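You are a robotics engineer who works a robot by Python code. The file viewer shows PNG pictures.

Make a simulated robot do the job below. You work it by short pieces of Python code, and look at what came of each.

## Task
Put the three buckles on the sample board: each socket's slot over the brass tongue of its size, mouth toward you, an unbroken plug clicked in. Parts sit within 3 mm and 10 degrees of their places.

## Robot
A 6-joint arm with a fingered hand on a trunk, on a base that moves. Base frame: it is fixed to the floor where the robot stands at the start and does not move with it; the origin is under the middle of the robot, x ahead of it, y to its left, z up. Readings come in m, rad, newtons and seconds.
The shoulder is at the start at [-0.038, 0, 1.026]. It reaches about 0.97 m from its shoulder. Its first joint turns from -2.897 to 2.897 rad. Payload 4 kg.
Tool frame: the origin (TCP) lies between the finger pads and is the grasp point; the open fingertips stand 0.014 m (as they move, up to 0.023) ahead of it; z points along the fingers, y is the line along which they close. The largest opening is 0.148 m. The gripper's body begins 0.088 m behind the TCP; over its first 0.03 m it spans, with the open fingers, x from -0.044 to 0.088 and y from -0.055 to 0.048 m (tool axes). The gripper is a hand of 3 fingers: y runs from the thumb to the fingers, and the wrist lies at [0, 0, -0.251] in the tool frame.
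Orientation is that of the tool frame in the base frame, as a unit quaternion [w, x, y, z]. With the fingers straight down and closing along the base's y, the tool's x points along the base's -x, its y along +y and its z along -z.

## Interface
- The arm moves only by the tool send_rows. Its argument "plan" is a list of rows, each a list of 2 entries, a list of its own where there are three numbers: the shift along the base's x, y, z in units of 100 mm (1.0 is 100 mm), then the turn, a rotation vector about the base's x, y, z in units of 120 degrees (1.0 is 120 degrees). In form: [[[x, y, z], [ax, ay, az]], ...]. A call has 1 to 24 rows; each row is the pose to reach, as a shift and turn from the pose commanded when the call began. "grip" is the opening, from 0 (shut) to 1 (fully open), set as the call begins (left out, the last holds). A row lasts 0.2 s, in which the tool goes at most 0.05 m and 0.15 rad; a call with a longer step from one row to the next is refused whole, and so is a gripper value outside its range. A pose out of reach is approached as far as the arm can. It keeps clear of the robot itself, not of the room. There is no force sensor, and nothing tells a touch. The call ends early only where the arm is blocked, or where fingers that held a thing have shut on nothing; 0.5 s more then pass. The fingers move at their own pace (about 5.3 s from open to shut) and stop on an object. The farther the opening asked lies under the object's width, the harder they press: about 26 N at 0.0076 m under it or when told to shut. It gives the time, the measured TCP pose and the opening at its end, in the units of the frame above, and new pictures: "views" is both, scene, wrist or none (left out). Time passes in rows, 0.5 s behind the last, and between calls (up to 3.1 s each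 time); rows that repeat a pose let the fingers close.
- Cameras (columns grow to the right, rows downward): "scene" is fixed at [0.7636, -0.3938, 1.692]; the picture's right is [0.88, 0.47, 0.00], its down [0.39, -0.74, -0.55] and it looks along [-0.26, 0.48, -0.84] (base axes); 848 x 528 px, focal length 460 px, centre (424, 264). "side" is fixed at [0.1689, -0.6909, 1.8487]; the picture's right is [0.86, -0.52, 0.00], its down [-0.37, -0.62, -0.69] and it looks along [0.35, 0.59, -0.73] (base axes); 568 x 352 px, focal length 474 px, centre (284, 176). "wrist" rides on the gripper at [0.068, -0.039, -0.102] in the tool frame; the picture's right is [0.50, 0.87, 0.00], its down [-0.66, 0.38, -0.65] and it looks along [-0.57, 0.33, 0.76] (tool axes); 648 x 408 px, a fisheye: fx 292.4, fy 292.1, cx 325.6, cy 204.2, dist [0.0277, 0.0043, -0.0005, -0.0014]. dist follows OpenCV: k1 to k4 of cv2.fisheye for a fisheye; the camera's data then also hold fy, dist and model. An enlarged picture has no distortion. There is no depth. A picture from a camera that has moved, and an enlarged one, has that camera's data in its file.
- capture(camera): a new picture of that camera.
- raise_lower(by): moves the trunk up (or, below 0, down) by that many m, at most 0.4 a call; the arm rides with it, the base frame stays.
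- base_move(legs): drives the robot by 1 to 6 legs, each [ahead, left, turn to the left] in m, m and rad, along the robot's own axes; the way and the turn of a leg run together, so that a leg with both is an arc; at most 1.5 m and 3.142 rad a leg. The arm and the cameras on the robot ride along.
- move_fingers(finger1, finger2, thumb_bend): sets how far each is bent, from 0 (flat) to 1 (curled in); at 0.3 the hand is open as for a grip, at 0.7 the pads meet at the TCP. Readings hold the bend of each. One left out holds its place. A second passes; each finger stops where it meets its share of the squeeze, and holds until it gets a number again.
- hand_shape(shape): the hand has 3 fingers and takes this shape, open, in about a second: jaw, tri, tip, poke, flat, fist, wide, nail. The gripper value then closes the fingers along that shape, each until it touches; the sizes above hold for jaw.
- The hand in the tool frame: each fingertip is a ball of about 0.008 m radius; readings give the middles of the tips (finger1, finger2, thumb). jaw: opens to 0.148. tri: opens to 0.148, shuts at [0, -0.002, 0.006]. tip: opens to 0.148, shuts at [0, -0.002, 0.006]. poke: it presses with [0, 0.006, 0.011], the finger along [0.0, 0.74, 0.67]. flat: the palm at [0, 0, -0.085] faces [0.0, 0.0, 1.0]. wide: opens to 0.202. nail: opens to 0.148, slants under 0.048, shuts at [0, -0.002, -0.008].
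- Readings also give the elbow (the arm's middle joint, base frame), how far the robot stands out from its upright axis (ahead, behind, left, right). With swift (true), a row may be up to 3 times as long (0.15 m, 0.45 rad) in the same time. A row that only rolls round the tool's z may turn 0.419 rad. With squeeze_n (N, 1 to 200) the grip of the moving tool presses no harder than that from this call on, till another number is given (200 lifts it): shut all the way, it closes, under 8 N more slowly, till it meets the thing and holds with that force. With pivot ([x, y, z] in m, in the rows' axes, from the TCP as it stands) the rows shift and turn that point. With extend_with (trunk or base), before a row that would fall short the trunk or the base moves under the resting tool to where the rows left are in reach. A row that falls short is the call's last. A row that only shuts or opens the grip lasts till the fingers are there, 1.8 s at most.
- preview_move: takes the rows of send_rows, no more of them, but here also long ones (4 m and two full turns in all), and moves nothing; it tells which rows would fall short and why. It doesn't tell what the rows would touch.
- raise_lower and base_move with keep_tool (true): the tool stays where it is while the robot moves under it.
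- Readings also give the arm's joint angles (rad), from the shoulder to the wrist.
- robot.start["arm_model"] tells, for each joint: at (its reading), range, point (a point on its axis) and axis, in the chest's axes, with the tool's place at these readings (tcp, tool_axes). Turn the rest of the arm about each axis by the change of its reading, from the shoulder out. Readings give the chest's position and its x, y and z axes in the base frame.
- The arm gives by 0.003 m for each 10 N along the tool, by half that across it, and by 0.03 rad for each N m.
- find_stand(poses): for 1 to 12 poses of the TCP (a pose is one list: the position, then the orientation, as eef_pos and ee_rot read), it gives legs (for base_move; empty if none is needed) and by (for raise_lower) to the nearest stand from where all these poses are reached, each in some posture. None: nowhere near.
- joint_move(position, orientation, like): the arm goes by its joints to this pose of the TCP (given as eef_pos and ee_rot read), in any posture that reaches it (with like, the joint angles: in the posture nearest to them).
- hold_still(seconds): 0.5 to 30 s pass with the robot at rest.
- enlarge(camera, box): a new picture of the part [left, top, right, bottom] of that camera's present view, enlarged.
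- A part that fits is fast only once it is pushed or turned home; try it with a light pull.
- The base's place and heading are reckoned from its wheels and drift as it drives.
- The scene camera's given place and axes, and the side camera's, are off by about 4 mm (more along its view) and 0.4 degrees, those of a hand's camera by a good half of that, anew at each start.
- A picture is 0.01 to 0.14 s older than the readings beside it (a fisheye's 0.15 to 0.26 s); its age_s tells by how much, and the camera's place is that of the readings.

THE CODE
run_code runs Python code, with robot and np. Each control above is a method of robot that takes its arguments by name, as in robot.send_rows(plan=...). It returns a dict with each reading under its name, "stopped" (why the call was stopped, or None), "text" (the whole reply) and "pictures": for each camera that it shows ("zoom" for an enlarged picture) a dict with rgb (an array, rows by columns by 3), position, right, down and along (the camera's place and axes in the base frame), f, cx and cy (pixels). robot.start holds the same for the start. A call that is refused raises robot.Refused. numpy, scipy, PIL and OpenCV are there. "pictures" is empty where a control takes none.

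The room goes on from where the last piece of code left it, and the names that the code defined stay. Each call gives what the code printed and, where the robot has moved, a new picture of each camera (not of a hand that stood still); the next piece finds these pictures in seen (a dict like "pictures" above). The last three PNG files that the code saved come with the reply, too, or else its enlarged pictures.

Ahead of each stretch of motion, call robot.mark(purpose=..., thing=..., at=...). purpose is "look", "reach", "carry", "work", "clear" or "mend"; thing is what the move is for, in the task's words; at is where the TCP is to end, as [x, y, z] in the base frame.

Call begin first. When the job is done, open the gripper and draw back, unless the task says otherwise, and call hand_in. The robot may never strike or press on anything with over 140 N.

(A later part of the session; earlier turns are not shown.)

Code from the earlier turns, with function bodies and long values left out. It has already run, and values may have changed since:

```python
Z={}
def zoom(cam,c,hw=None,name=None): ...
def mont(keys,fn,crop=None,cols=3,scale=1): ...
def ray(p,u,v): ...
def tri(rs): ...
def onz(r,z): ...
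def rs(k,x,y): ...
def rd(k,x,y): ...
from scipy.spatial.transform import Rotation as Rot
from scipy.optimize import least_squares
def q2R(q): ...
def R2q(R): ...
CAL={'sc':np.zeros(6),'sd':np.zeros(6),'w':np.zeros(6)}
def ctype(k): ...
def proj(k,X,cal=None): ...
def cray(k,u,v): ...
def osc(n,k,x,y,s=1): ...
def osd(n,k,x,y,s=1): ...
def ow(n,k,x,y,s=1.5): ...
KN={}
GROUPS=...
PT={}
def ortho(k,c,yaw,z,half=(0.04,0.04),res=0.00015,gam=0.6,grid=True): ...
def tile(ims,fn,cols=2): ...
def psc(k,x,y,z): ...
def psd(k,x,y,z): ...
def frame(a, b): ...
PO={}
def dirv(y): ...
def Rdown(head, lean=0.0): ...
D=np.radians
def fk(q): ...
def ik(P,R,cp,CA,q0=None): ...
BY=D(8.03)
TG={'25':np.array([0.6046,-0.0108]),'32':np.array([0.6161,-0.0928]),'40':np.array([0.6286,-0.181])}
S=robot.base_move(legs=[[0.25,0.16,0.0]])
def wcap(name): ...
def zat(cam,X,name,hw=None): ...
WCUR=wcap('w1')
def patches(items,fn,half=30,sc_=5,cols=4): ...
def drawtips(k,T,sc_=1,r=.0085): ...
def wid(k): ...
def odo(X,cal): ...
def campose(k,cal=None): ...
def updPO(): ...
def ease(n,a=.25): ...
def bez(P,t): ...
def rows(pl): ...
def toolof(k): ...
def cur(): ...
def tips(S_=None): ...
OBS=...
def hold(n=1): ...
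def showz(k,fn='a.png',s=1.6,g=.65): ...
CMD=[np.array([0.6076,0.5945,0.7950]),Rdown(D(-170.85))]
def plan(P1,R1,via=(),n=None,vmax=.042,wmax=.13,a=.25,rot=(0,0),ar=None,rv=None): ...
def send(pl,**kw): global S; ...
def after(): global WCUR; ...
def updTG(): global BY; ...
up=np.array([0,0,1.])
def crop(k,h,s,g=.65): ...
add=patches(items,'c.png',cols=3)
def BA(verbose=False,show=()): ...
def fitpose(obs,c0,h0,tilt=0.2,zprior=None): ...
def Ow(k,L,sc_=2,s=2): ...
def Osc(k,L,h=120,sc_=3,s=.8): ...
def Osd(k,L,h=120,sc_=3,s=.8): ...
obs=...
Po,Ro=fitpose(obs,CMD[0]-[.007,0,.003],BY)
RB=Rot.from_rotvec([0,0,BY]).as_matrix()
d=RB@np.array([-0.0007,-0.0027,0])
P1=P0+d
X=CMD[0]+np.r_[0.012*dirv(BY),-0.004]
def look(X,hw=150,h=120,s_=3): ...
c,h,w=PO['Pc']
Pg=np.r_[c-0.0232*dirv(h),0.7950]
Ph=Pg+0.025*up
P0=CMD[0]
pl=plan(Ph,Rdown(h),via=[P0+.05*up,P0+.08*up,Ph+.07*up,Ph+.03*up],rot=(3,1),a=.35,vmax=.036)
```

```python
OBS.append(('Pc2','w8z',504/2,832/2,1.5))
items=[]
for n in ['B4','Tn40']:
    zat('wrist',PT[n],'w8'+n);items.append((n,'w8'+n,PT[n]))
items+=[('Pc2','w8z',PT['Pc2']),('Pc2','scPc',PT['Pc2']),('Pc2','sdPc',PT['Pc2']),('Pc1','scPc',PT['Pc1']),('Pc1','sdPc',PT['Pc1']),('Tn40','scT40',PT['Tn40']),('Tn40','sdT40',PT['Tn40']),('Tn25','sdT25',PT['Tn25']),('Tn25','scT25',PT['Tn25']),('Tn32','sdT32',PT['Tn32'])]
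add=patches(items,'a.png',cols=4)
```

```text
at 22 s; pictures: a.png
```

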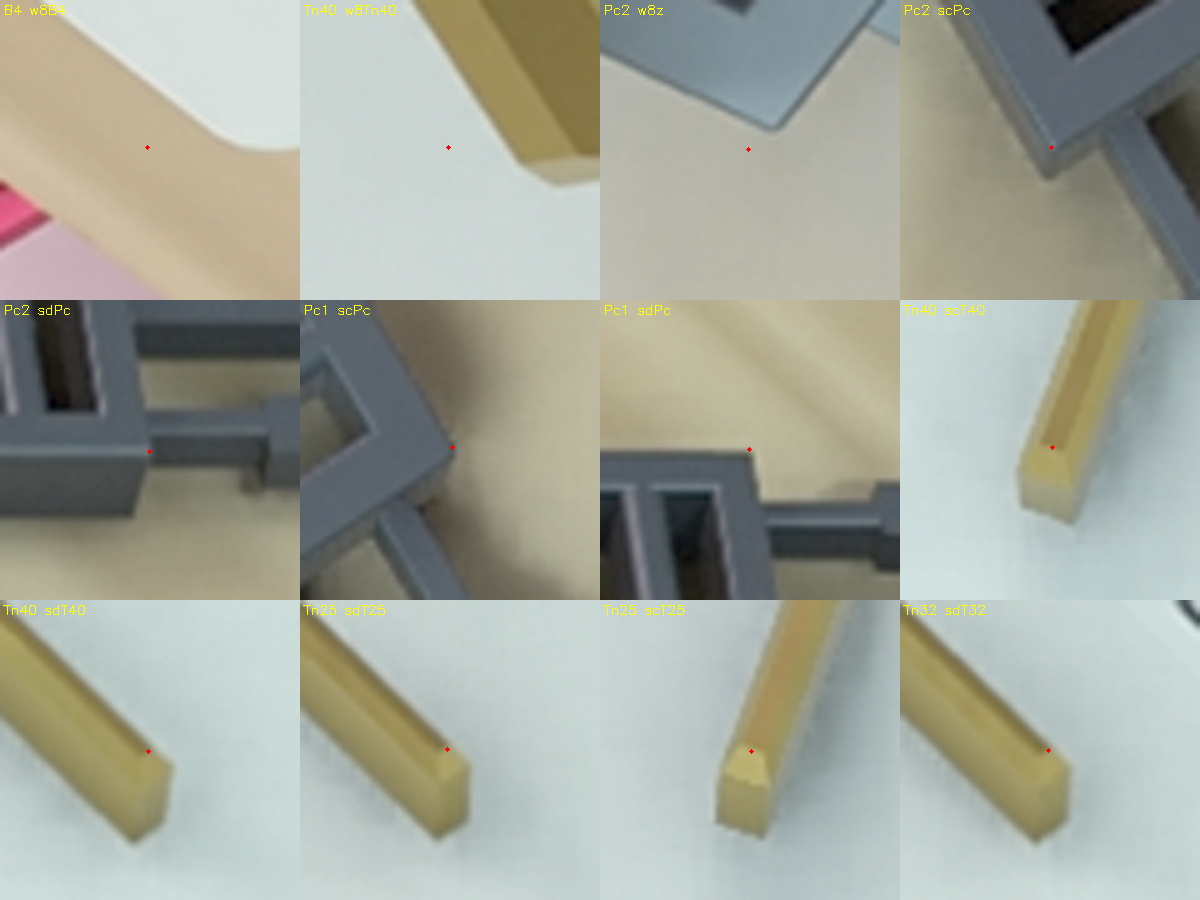

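```python
add(541,160,2);add(245,151,4)
BA(show=['B1','Sb1','Pc1','Pc2']);updTG();updPO();c,h,w=PO['Pc'];print(c,np.degrees(h),w)
zt=PT['Pc2'][2]
tile([ortho(k,c+0.005*dirv(h),h,zt,(.03,.025),.0001) for k in ['w8z','scPc','sdPc']]+[ortho('sdK25',TG['25']-.02*dirv(BY),BY,PT['Tn25'][2],(.03,.025),.0001)],'a.png')
for k,a,b in [('T25',(761,846),(637,1038)),('T32',(231,350),(646,653)),('T40',(755,394),(1071,1063))]:
    print(k,*tri([cray('sc'+k,294+(a[0]%520)/2,134+(a[1]%520)/2),cray('sd'+k,184+(b[0]%400)/2,76+(b[1]%400)/2)]))
```

```text
sc [-0.0019 -0.0001 -0.0024 -0.0021  0.0022  0.003 ]
sd [-0.0004 -0.0014  0.0029  0.0012 -0.0045 -0.    ]
w [-0.0001  0.0015 -0.002   0.0037 -0.0005 -0.001 ]
odo [ 0.0025  0.0008  0.     -0.0051]
w0 [-0.0001 -0.0001  0.     -0.0001  0.0005  0.0005]
w1 [ 0.0001  0.0003 -0.0004 -0.0002  0.0024 -0.0011]
w2 [ 0.0002  0.0003  0.      0.0006 -0.0004 -0.0005]
w5 [ 0.0002  0.0002 -0.0001  0.0001 -0.0002  0.0026]
w8 [-0.0001  0.0001  0.0005 -0.0007  0.0011 -0.0013]
B1 [0.4581 0.0154 0.7922] [0.0006 0.0006 0.0008]
Pc1 [ 0.7503 -0.2173  0.7904] [0.0007 0.0007 0.0009]
Pc2 [ 0.733  -0.2459  0.7897] [0.0007 0.0007 0.0008]
Sb1 [0.6114 0.6126 0.7902] [0.0004 0.0006 0.0007]
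big: [('Sa1', 'w0Sa', array([ 2.7, -0.7])), ('th_0', 'scH0', array([ 0.8, -4.8])), ('f2_0', 'sdH0', array([1.1, 4.6])), ('th_1', 'w1', array([2.3, 1.7]))]
7.658124537910312 {'25': array([ 0.6062, -0.0117]), '32': array([ 0.6174, -0.0938]), '40': array([ 0.6291, -0.1819])} [np.float64(0.804383635831745), np.float64(0.8044519961475463), np.float64(0.8042254594240132)]
[ 0.7417 -0.2316] -31.250233336945197 0.033407410519054034
T25 [ 0.6062 -0.0244  0.7938] [np.float64(2.216976600135816e-05), np.float64(2.2169766001312165e-05)]
T32 [ 0.6177 -0.1101  0.794 ] [np.float64(8.741039104613009e-05), np.float64(8.741039104624323e-05)]
T40 [ 0.6335 -0.2017  0.7936] [np.float64(0.00012118642303004101), np.float64(0.00012118642303006187)]
at 22 s; pictures: a.png
```

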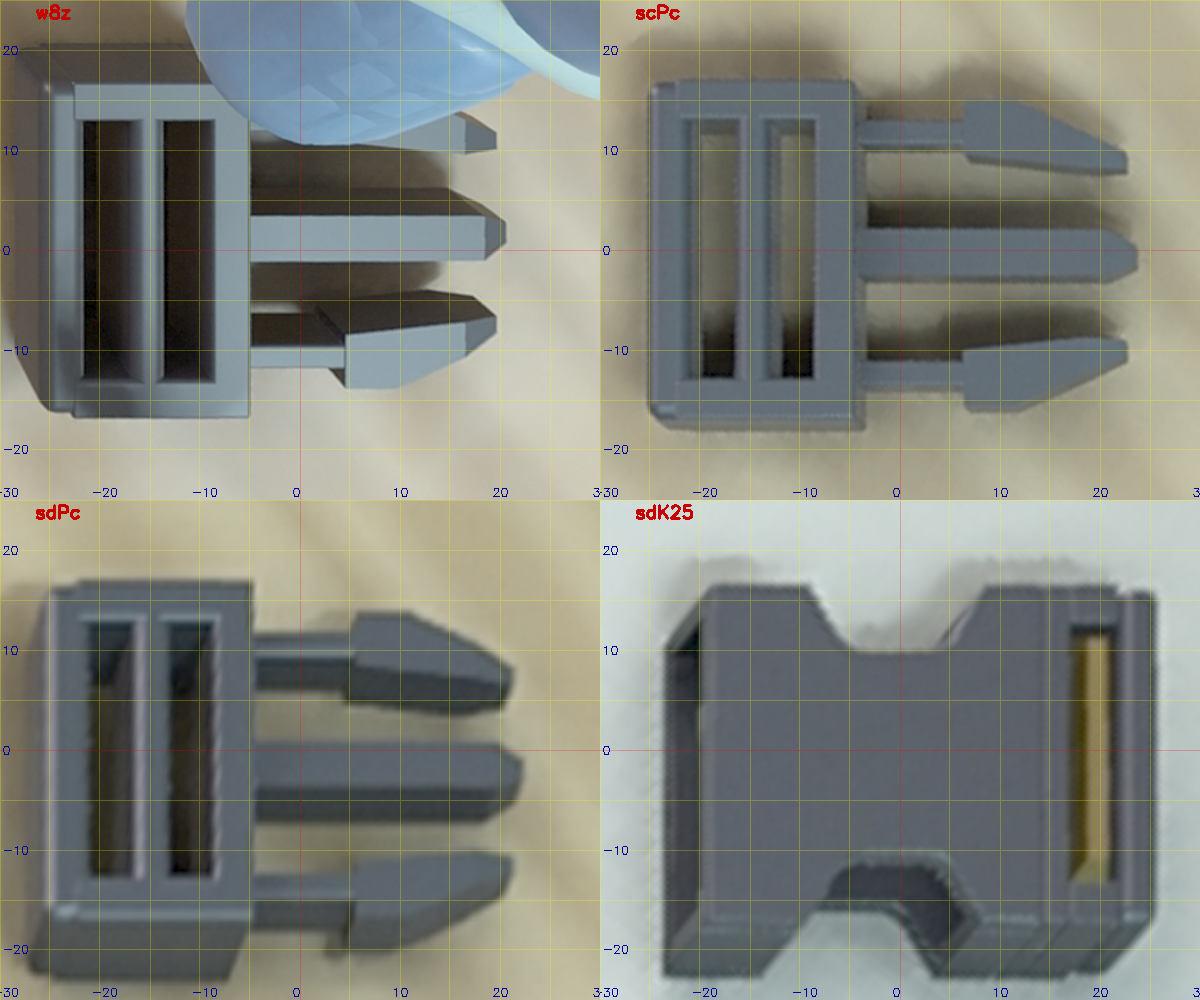

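```python
def tcp_est(k=None):
    k=k or WCUR;P,R=toolof(k);e=CAL.get(k,np.zeros(6));Q=Rot.from_rotvec(e[3:]).as_matrix();o=Z[k]['position']
    return o+e[:3]+Q@(P-o),Q@R
off=tcp_est()[0]-CMD[0];print(off)
Pg=np.r_[c-0.0232*dirv(h)-0.7*off[:2],0.7938]
send(plan(Pg,Rdown(h-D(.1)),n=5,a=.4))
def fing(**kw):
    global S
    S=robot.move_fingers(**kw);after()
fing(finger1=0.68,finger2=0.68,thumb_bend=0.715)
look(np.r_[c,0.79],hw=160)
```

```text
[0.0003 0.0014 0.001 ]
w9 t 23.6 stopped None cmd [ 0.7216 -0.2205  0.7938] eef-cmd [0.1 0.2 1.5] cam-cmd [1.1 2.3 0.7] drot deg [-0.21 -0.07  0.4 ] 
 width 0.0508 bend [0.56, 0.56, 0.56] [[0.0294, 0.0172, 0.0067], [-0.0288, 0.0168, 0.0064], [0.0, -0.0338, 0.0061]] 
 q [0.646, 0.81, 0.0, 1.211, 0.134, 0.972, -0.178] chest [0.1829, 0.1604, 1.0329]
w10 t 24.8 stopped None cmd [ 0.7216 -0.2205  0.7938] eef-cmd [0.6 0.9 3.5] cam-cmd [0.4 0.6 4.3] drot deg [-0.24 -0.16  0.5 ] 
 width 0.0166 bend [0.59, 0.59, 0.7] [[0.0229, 0.0115, 0.0098], [-0.0233, 0.0104, 0.0101], [0.0003, -0.0104, 0.0095]] 
 q [0.648, 0.805, 0.0, 1.21, 0.133, 0.977, -0.178] chest [0.1825, 0.1607, 1.0328]
at 25 s; pictures: scene, wrist, side, a.png, b.png
```

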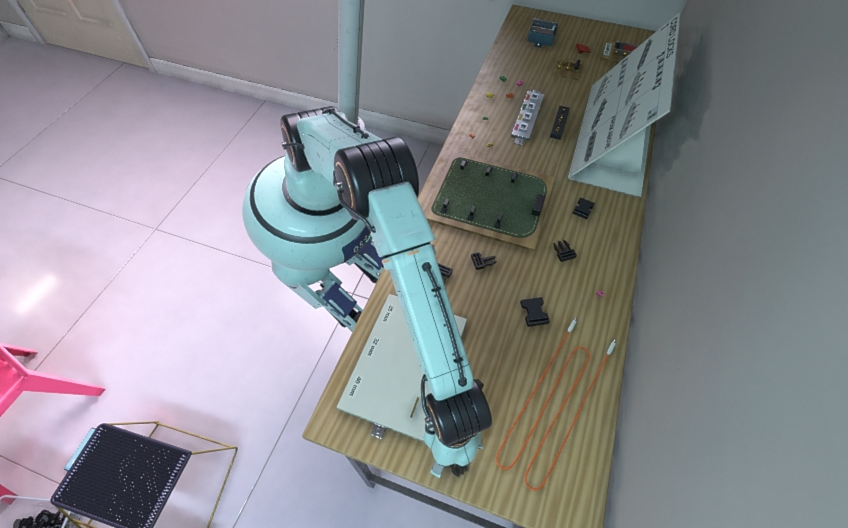

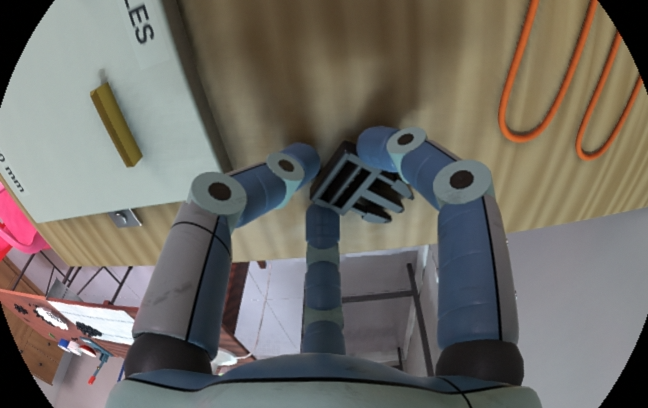

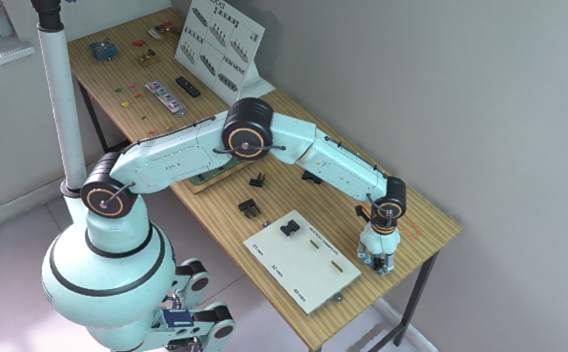

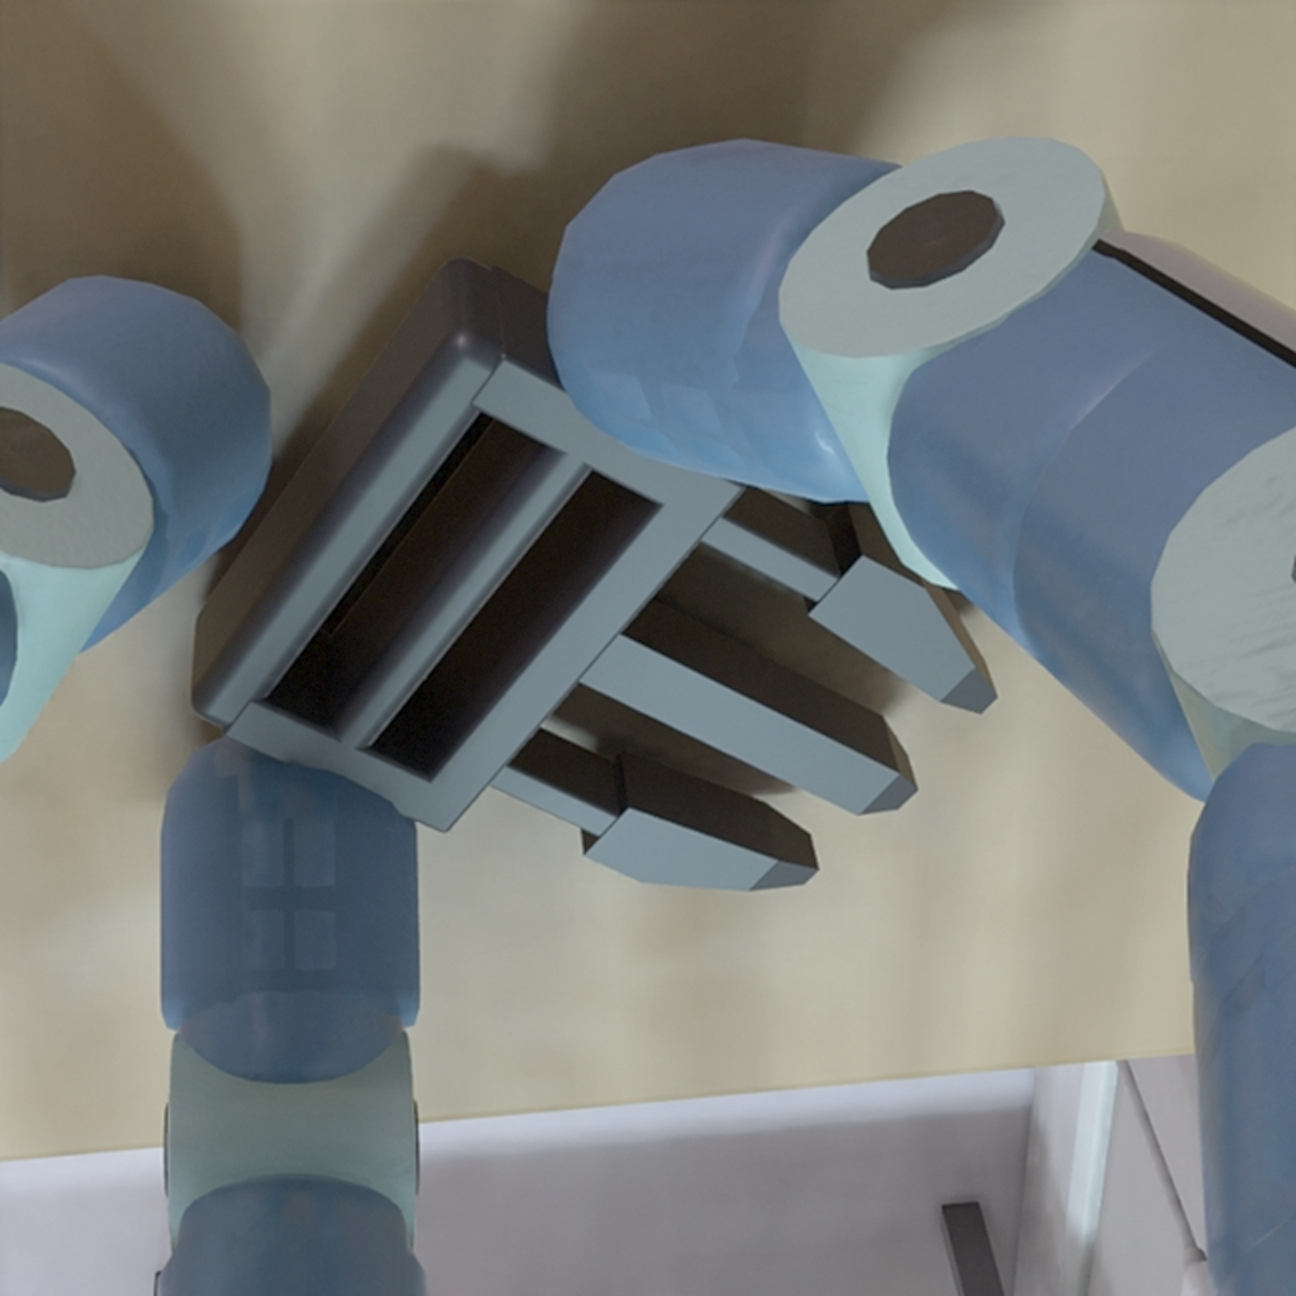

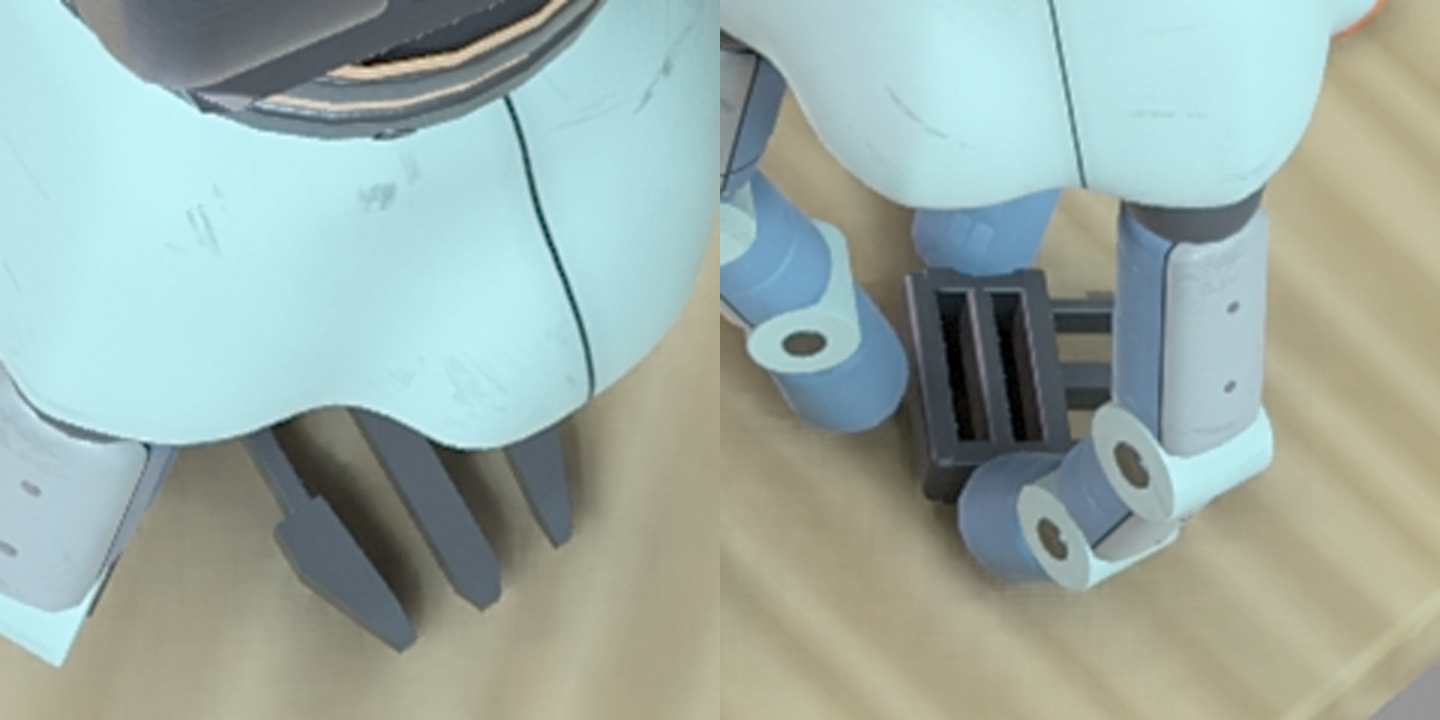

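```python
RB=Rot.from_rotvec([0,0,BY]).as_matrix()
M25=TG['25']-0.0388*dirv(BY)
robot.mark(purpose='carry',thing='25 mm plug',at=[float(x) for x in np.r_[M25-0.055*dirv(BY),0.813]])
send(plan(CMD[0]+0.03*up,CMD[1],n=5,a=.4))
look(CMD[0]+np.r_[0.02*dirv(h),-0.008],hw=160)
```

```text
w11 t 26.1 stopped None cmd [ 0.7216 -0.2205  0.8238] eef-cmd [-0.1  1.4 -0.4] cam-cmd [-0.8  2.5  0.1] drot deg [-0.13  0.01  0.43] 
 width 0.0156 bend [0.58, 0.58, 0.7] [[0.0228, 0.0129, 0.0109], [-0.0245, 0.0136, 0.0112], [-0.0003, -0.0062, 0.0082]] 
 q [0.651, 0.766, 0.0, 1.206, 0.131, 1.021, -0.176] chest [0.1831, 0.1603, 1.0328]
at 26 s; pictures: scene, wrist, side, a.png, b.png
```

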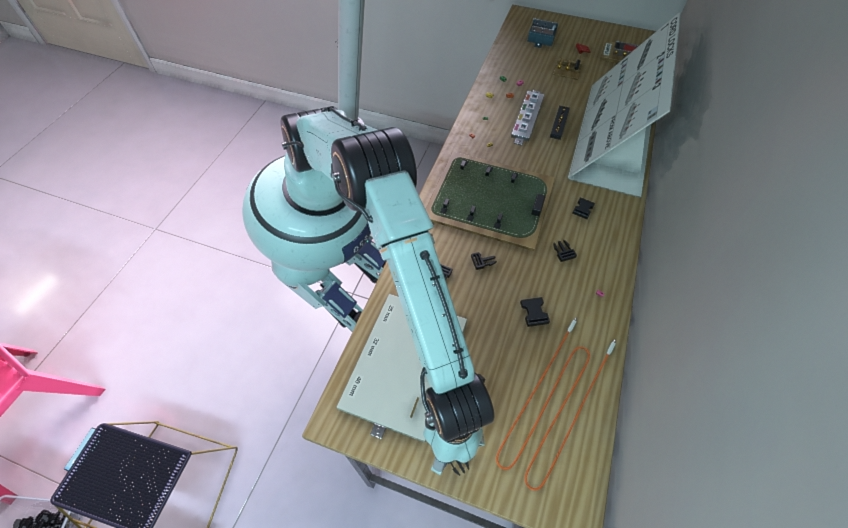

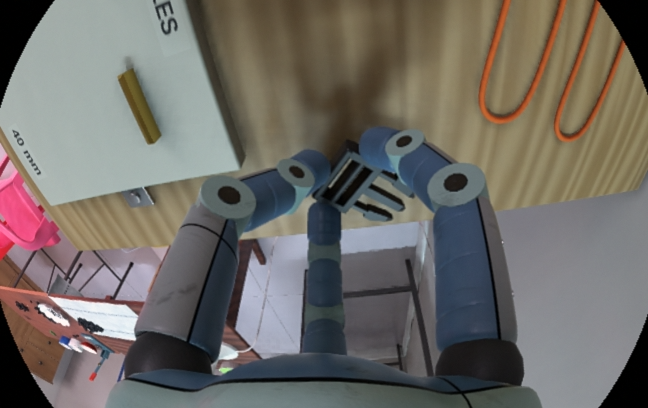

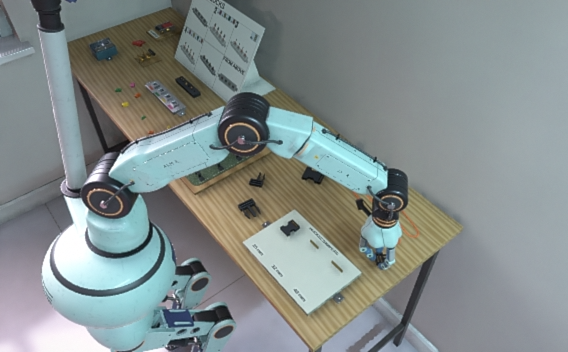

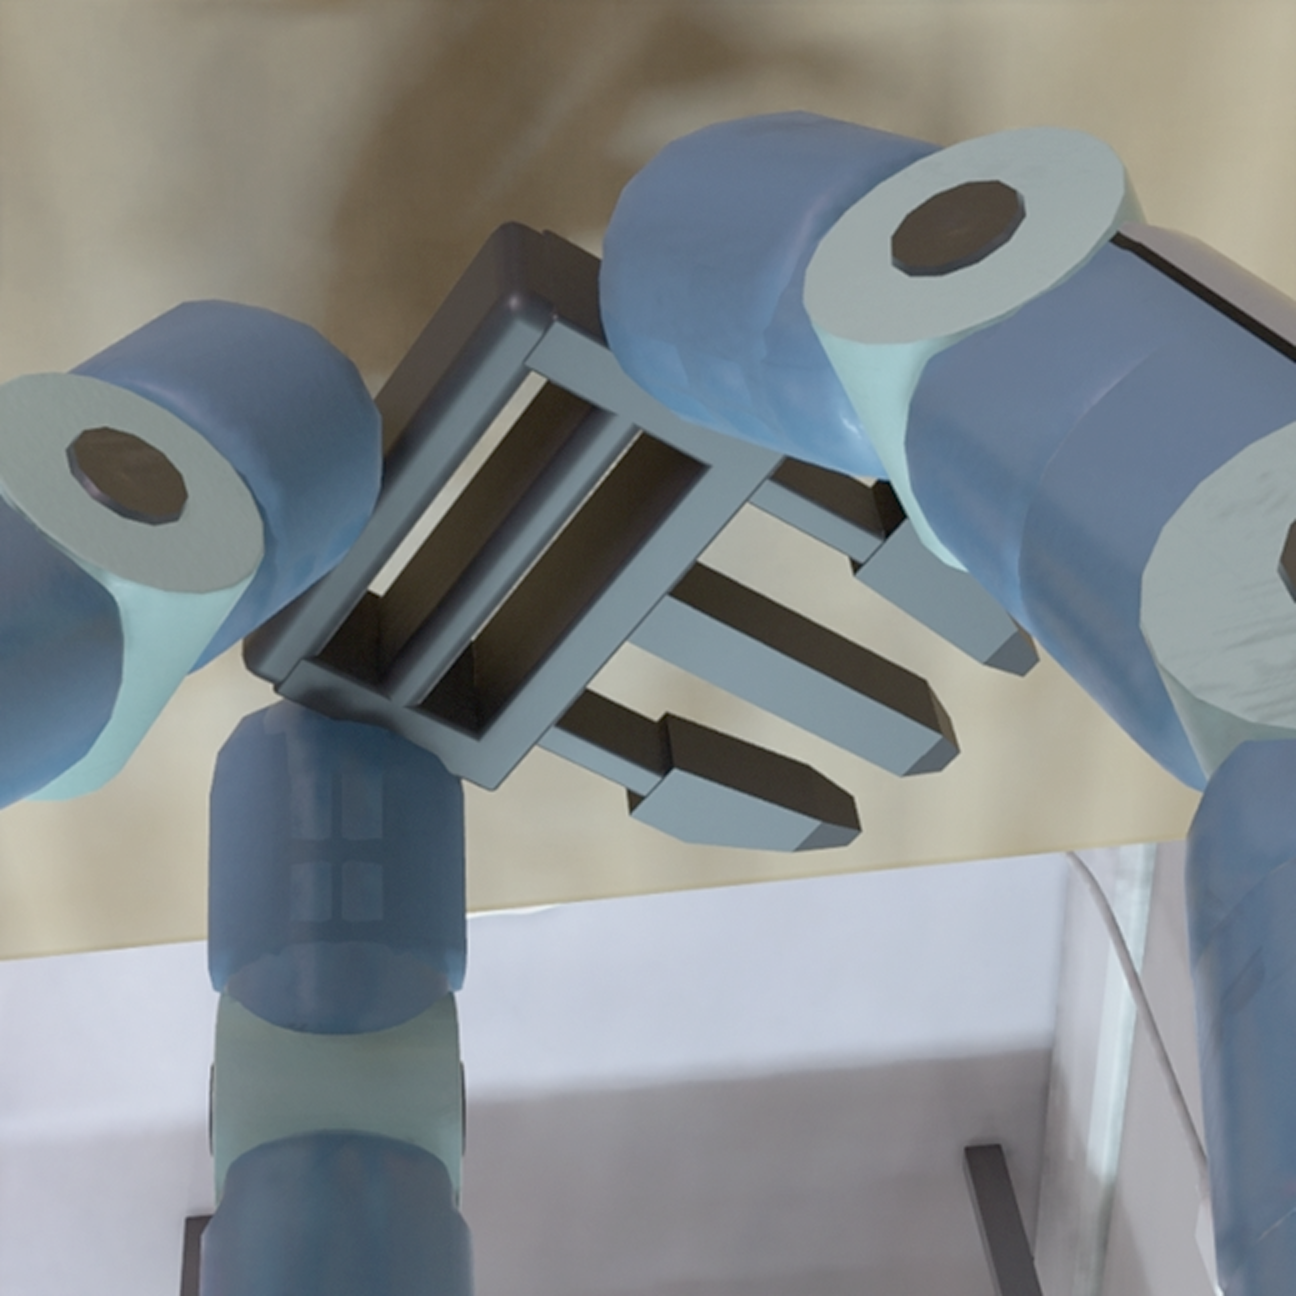

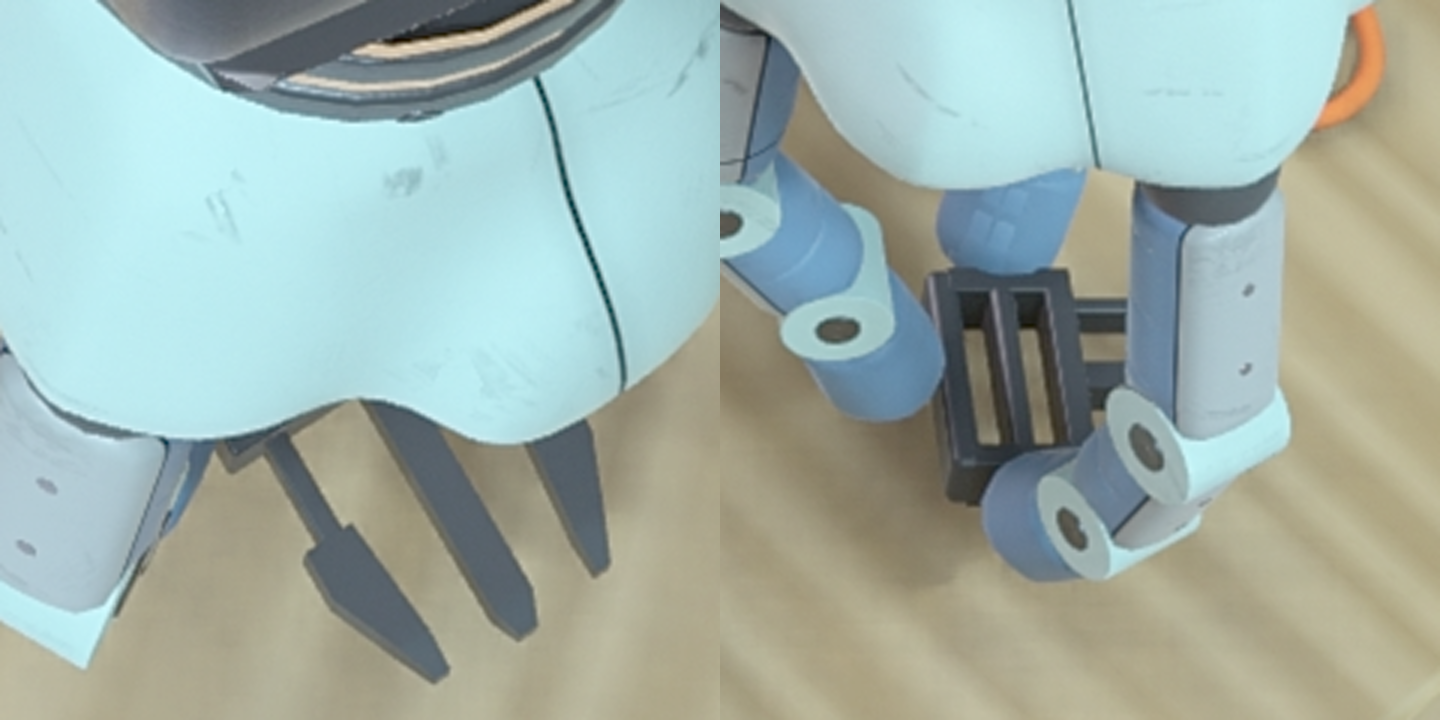

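```python
def model(k,L,c,h,zt,sc_=2):
    R=Rot.from_rotvec([0,0,h]).as_matrix()
    return [R.T@(onz(cray(k,u/sc_,v/sc_),zt+z/1e3)-np.r_[c,zt])*1e3 for u,v,z in L]
MP25=model('w8z',[(504,832,0),(690,529,0),(494,786,0),(553,398,0),(311,740,0),(864,816,-2),(625,855,-2),(932,711,-2)],c,h,zt)
print(np.round(MP25,1))
obs=Ow('w11z',zip(MP25,[(495,789),(710,465),(481,740),(553,316),(276,689),(903,776),(631,812),(984,664)]),s=1)
Po,Ro=fitpose(obs,np.r_[c,0.815],h)
P,R=tcp_est();print('in tool',R.T@(Po-P)*1e3)
obs10=Ow('w10z',zip(MP25,[(445,831),(661,505),(432,782),(503,357),(226,733),(860,814),(586,853),(941,702)]),s=1)
P10,R10=fitpose(obs10,np.r_[c,0.79],h)
P,R=tcp_est('w10');print('in tool',R.T@(P10-P)*1e3)
tile([ortho(k,Po[:2]+0.005*dirv(h),h,Po[2],(.03,.025),.0001) for k in ['w11z','scH11','sdH11']],'a.png')
```

```text
[[ -0.1 -16.7   0. ]
 [ -3.7  13.1   0. ]
 [ -3.3 -13.2   0. ]
 [-17.7  16.6   0. ]
 [-17.8 -16.6   0. ]
 [ 24.8  -1.9  -2. ]
 [ 10.6 -14.9  -2. ]
 [ 22.7   8.7  -2. ]]
pose [ 0.7395 -0.2297  0.8151] yaw,pitch,roll [-31.5373  -1.0306   0.2619] sd [0.0001 0.0003 0.0004 0.0029 0.006  0.0068] 
 res [-0.5  0.2 -0.  -0.5  1.  -0.   0.1  0.7 -0.6 -0.7  0.2 -0.2  0.2  0.7
 -0.2 -0.2 -0.1  0. ]
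in tool [-0.3734 22.0297  8.8485]
pose [ 0.7396 -0.2309  0.7918] yaw,pitch,roll [-31.3049  -0.6231   0.3355] sd [0.0001 0.0003 0.0004 0.0029 0.0059 0.0065] 
 res [ 0.7  0.2  0.6 -0.3  1.3  0.1 -0.4  0.5 -1.3 -0.8 -0.1  0.  -0.3  0.4
 -0.5 -0.1 -0.1  0. ]
in tool [-0.3641 20.7054  6.3829]
at 26 s; pictures: a.png
```

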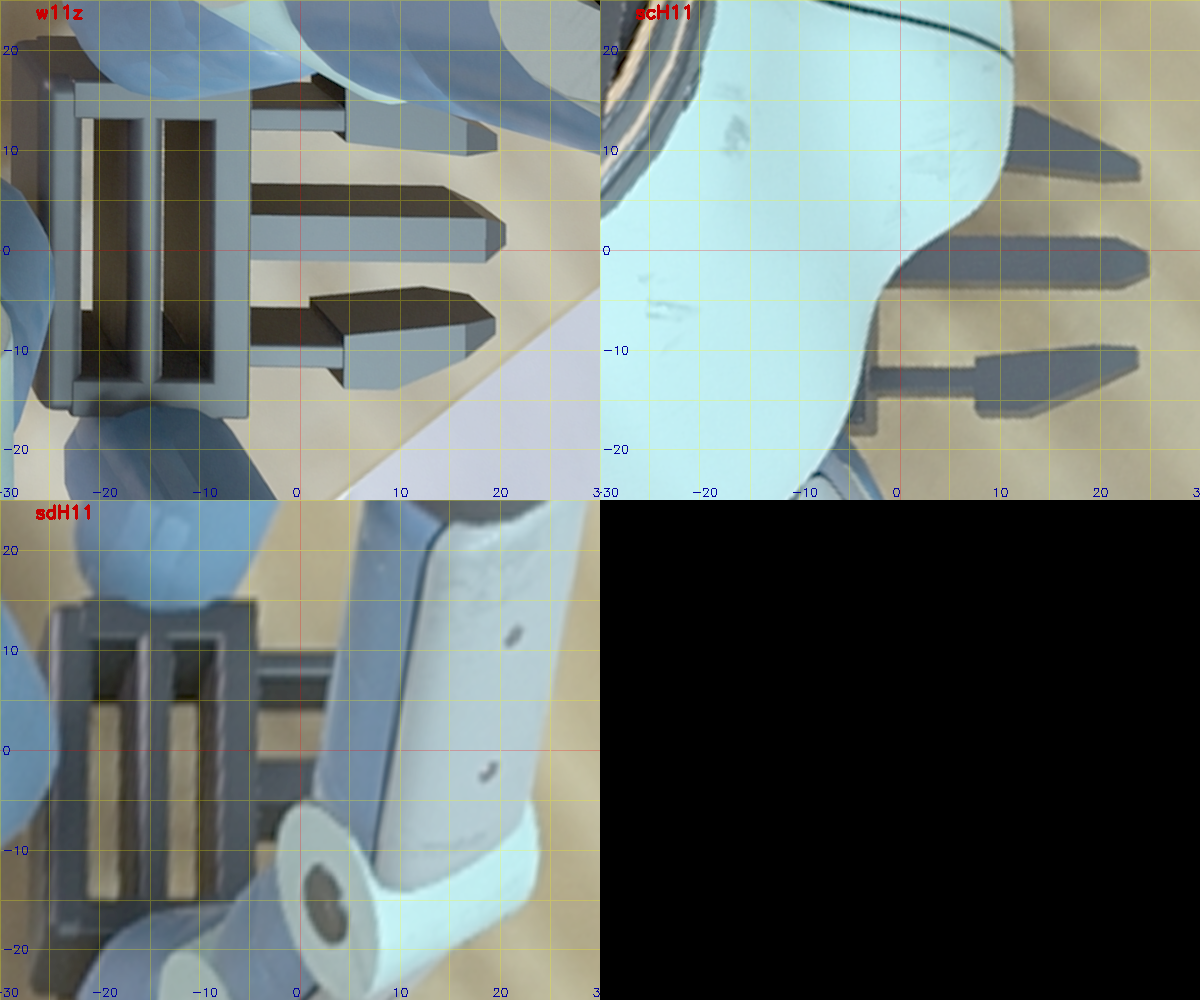

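```python
P0=CMD[0];P1=np.r_[M25-0.054*dirv(BY)-0.0003*dirv(BY+np.pi/2),0.8155]
pl=plan(P1,Rdown(BY),via=[P0+.05*up,P1+.05*up-np.r_[.01*dirv(BY),0],P1+.02*up-np.r_[.012*dirv(BY),0]],rot=(1,2),a=.4,vmax=.034)
print(np.round([np.r_[P0+d,r[2]] for d,r in pl],3))
send(pl)
look(np.r_[M25-0.012*dirv(BY),0.803],hw=190)
```

```text
[[ 0.721 -0.22   0.826  0.   ]
 [ 0.719 -0.218  0.833  0.008]
 [ 0.711 -0.211  0.84   0.034]
 [ 0.698 -0.2    0.846  0.075]
 [ 0.681 -0.184  0.851  0.134]
 [ 0.661 -0.166  0.855  0.21 ]
 [ 0.636 -0.144  0.857  0.297]
 [ 0.612 -0.122  0.857  0.384]
 [ 0.587 -0.1    0.856  0.471]
 [ 0.563 -0.078  0.853  0.547]
 [ 0.543 -0.059  0.848  0.605]
 [ 0.526 -0.044  0.843  0.647]
 [ 0.515 -0.032  0.835  0.672]
 [ 0.511 -0.026  0.825  0.681]
 [ 0.513 -0.025  0.818  0.681]
 [ 0.514 -0.024  0.816  0.681]]
w12 t 29.7 stopped None cmd [ 0.5143 -0.0244  0.8155] eef-cmd [0.6 0.5 1.2] cam-cmd [0.8 1.7 0.1] drot deg [ 0.08 -0.05  0.07] 
 width 0.0156 bend [0.58, 0.58, 0.7] [[0.0228, 0.0129, 0.0109], [-0.0245, 0.0136, 0.0112], [-0.0003, -0.0062, 0.0082]] 
 q [0.562, 0.208, 0.0, 2.327, 0.23, 0.459, -0.901] chest [0.183, 0.1603, 1.0329]
at 30 s; pictures: scene, wrist, side, a.png, b.png
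```

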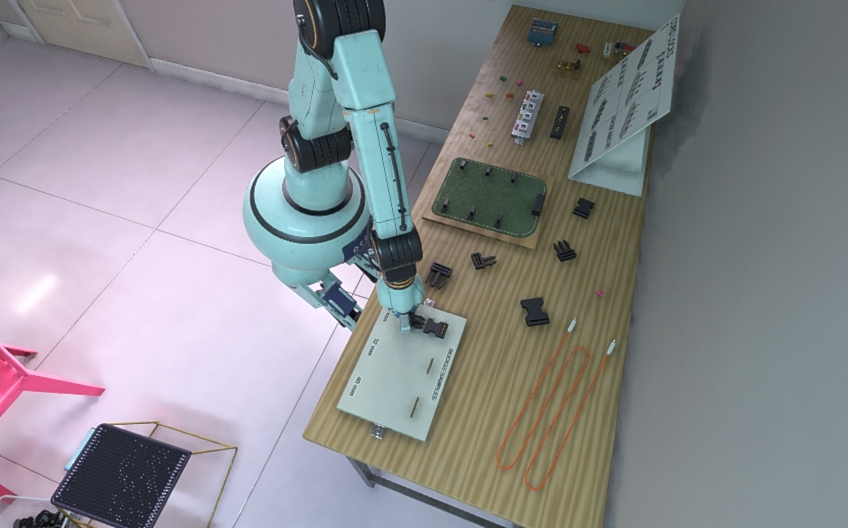

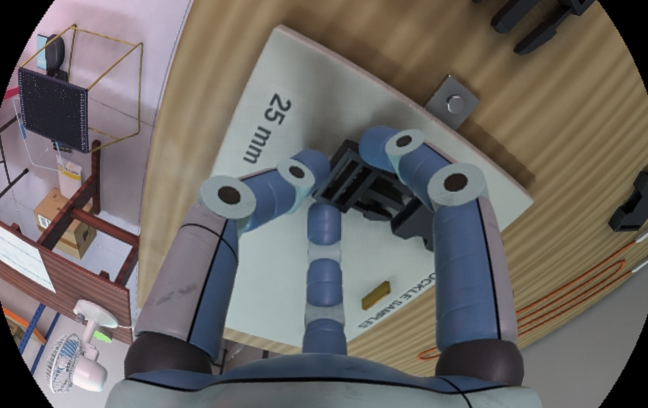

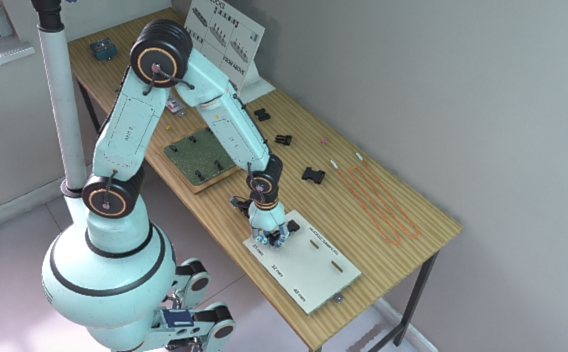

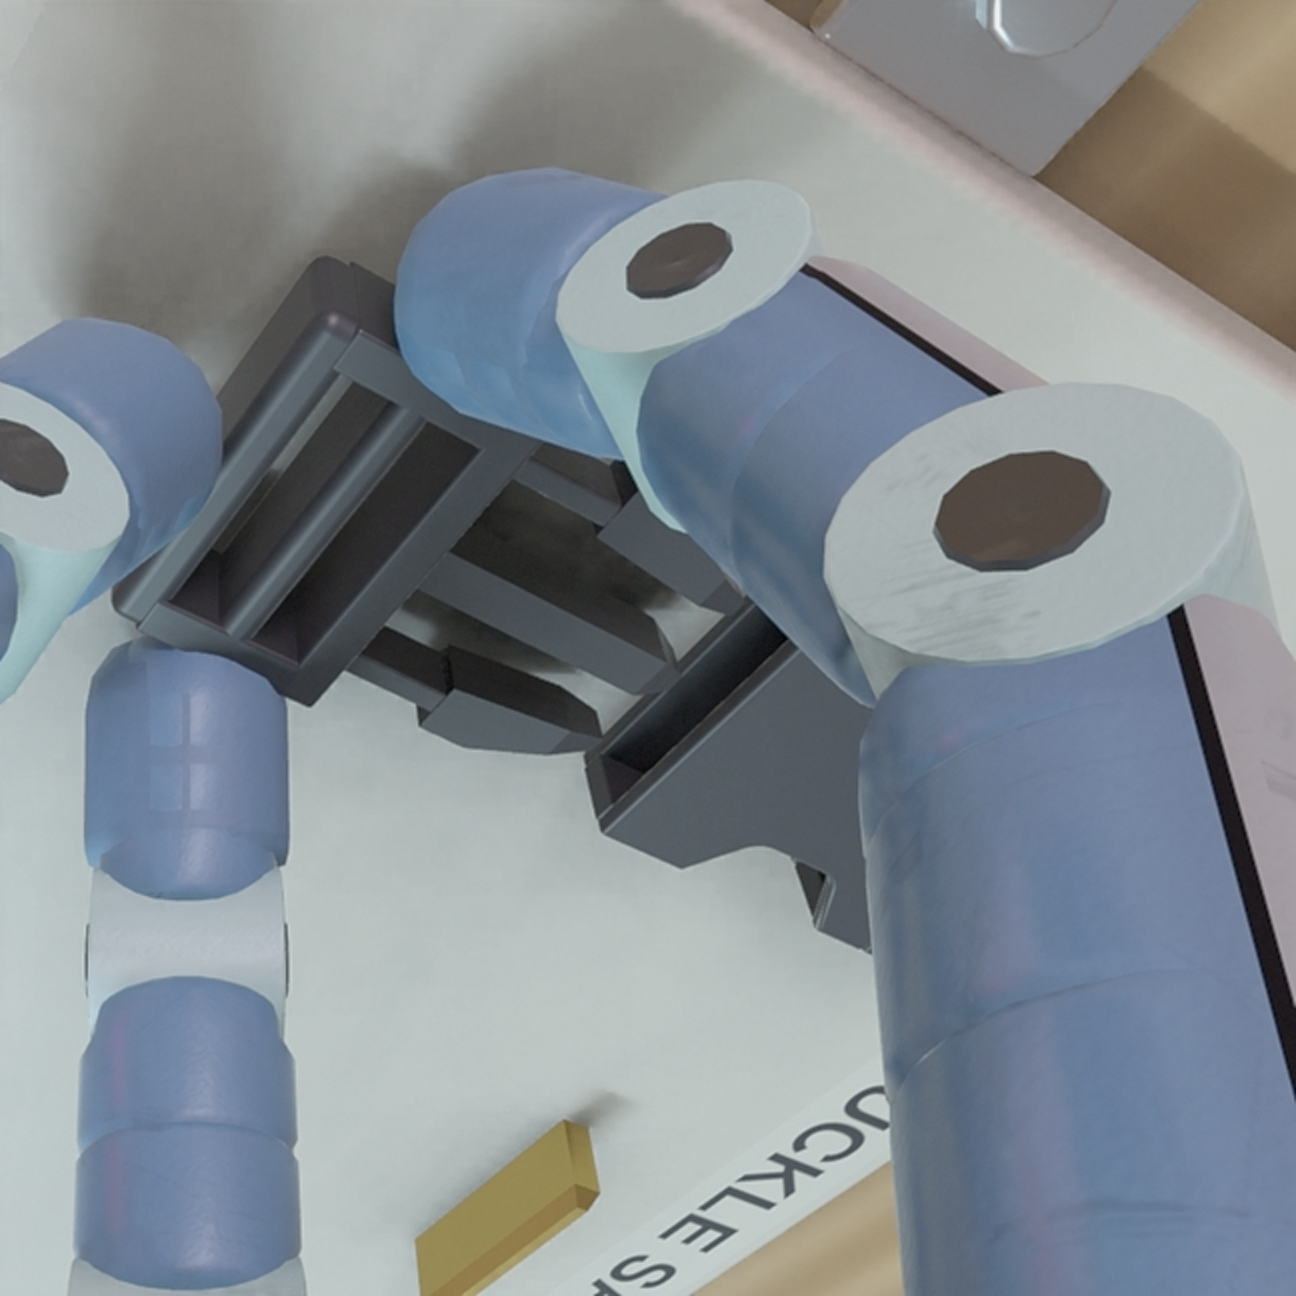

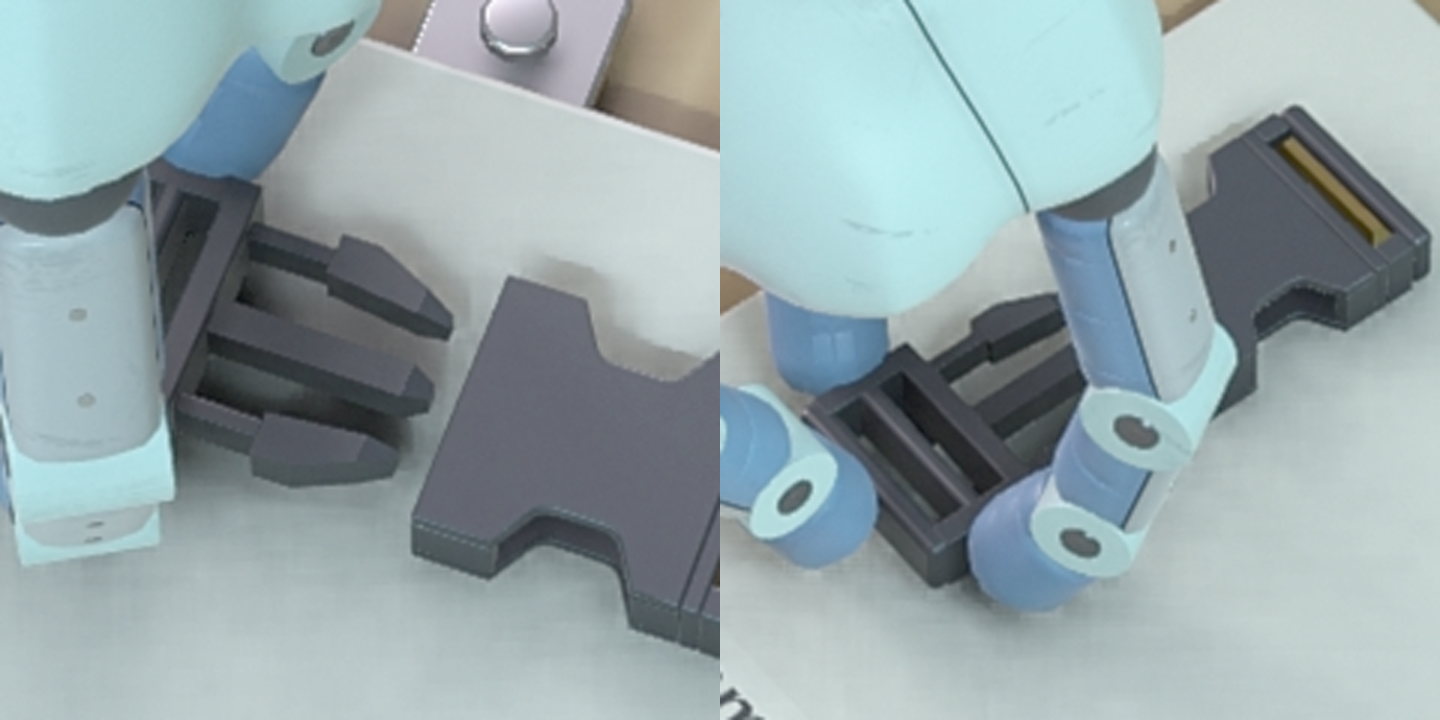

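```python
def fitrel(op,os_,Pp,Ps,h0):
    k=WCUR
    def f(x):
        cal=dict(CAL);cal[k]=x[10:16]
        Rp=Rot.from_euler('ZYX',x[3:6]).as_matrix();Rs=Rot.from_euler('Z',x[9]).as_matrix()
        r=[(proj(k_,x[:3]+Rp@(np.array(m)/1e3),cal)-[u,v])/s for m,k_,u,v,s in op]
        r+=[(proj(k_,x[6:9]+Rs@(np.array(m)/1e3),cal)-[u,v])/s for m,k_,u,v,s in os_]
        return np.r_[np.concatenate(r),x[10:13]/.001,x[13:16]/.003]
    s_=least_squares(f,np.r_[Pp,h0,0,0,Ps,h0,np.zeros(6)],x_scale=1e-3);x=s_.x
    Rp=Rot.from_euler('ZYX',x[3:6]).as_matrix();Rs=Rot.from_euler('Z',x[9]).as_matrix()
    print('plug',x[:3],np.degrees(x[3:6]),'socket',x[6:9],np.degrees(x[9]),'w',x[10:],'\nrel',Rs.T@(x[:3]-x[6:9])*1e3,'\nres',np.round(s_.fun,1))
    return x[:3],Rp,x[6:9],Rs
op=Ow('w12z',zip(MP25,[(308,706),(480,447),(299,667),(361,329),(137,627),(637,695),(421,724),(699,606)]),s=1)
op+=Osc('scH12',[((0,16.7,0),(262,186)),((-3.6,13.1,0),(219,204)),((10.6,-14.9,-2),(251,451)),((10.6,14.9,-2),(343,234)),((24.8,-2.2,-2),(405,388))])
op+=Osd('sdH12',[((0,16.7,0),(906,343)),((-3.6,13.1,0),(897,372)),((-3.6,-13.1,0),(1008,478))])
os_=Ow('w12z',[((0,-16.6,0),(603,833)),((10.1,-16.6,0),(683,868)),((26.9,-16.6,0),(817,929)),((0,-16.6,-10.4),(585,756))],s=1)
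os_+=Osc('scH12',[((0,16.6,0),(509,275)),((0,-16.6,0),(413,515)),((10.1,16.6,0),(586,298)),((0,-16.6,-10.4),(412,552))])
os_+=Osd('sdH12',[((26.9,16.6,0),(1211,155)),((40.7,12.8,0),(1287,129))])
Pp,Rp,Ps,Rs=fitrel(op,os_,np.r_[M25-.032*dirv(BY),.806],np.r_[M25,.804],BY)
print('tip',Rs.T@(Pp+Rp@[.0275,0,0]-Ps)*1e3)
```

```text
plug [ 0.5363 -0.0205  0.8047] [ 7.0857 -0.9032  0.3491] socket [ 0.5682 -0.0166  0.8042] 8.022630590763054 w [ 0.0001 -0.0006 -0.0021  0.0002  0.0035 -0.0019] 
rel [-32.0735   0.547    0.5121] 
res [ 1.6  0.2  1.2 -0.2  1.6 -0.  -1.8  0.3 -0.3 -0.8  0.  -0.  -0.2  0.7
  0.9 -0.2 -0.5  0.5  1.3 -0.4 -1.  -1.4 -1.9  0.2 -2.5  2.2 -0.3 -0.2
  1.5 -0.9 -0.9  1.5 -1.4  0.1  0.3  0.7 -0.7 -1.3 -1.7  0.2  0.  -0.4
  1.1 -0.3  1.3  0.7  1.5 -0.2 -2.1 -0.5  1.3 -2.   0.1 -0.6 -2.1  0.1
  1.2 -0.6]
tip [-4.5805  0.0974  0.9456]
at 30 s; pictures: none, as the robot has not moved
```

```python
fw=np.r_[dirv(BY),0];lf=np.r_[dirv(BY+np.pi/2),0]
P0=CMD[0];d=-0.0006*lf-0.0006*up;P1=P0+d+0.0355*fw
robot.mark(purpose='work',thing='25 mm plug',at=[float(x) for x in P1])
def pushplan(d,dyaw,L,n=12):
    e=ease(n,.3);return [(d*min(1,(i+1)/2)+L*x*fw,up*dyaw*min(1,(i+1)/2)) for i,x in enumerate(e)]
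send(pushplan(d,D(.6),0.0355))
look(np.r_[M25+0.003*dirv(BY),0.803],hw=170)
```

```text
w13 t 32.6 stopped None cmd [ 0.5496 -0.0202  0.8149] eef-cmd [-3.2 -0.3  0. ] cam-cmd [-2.   0.4  0.6] drot deg [ 0.21  0.17 -0.01] 
 width 0.0143 bend [0.58, 0.58, 0.7] [[0.0226, 0.0119, 0.0107], [-0.0233, 0.012, 0.0111], [-0.0002, -0.0055, 0.0082]] 
 q [0.504, 0.251, 0.0, 2.238, 0.19, 0.499, -0.813] chest [0.1817, 0.159, 1.0319]
at 33 s; pictures: scene, wrist, side, a.png, b.png
```

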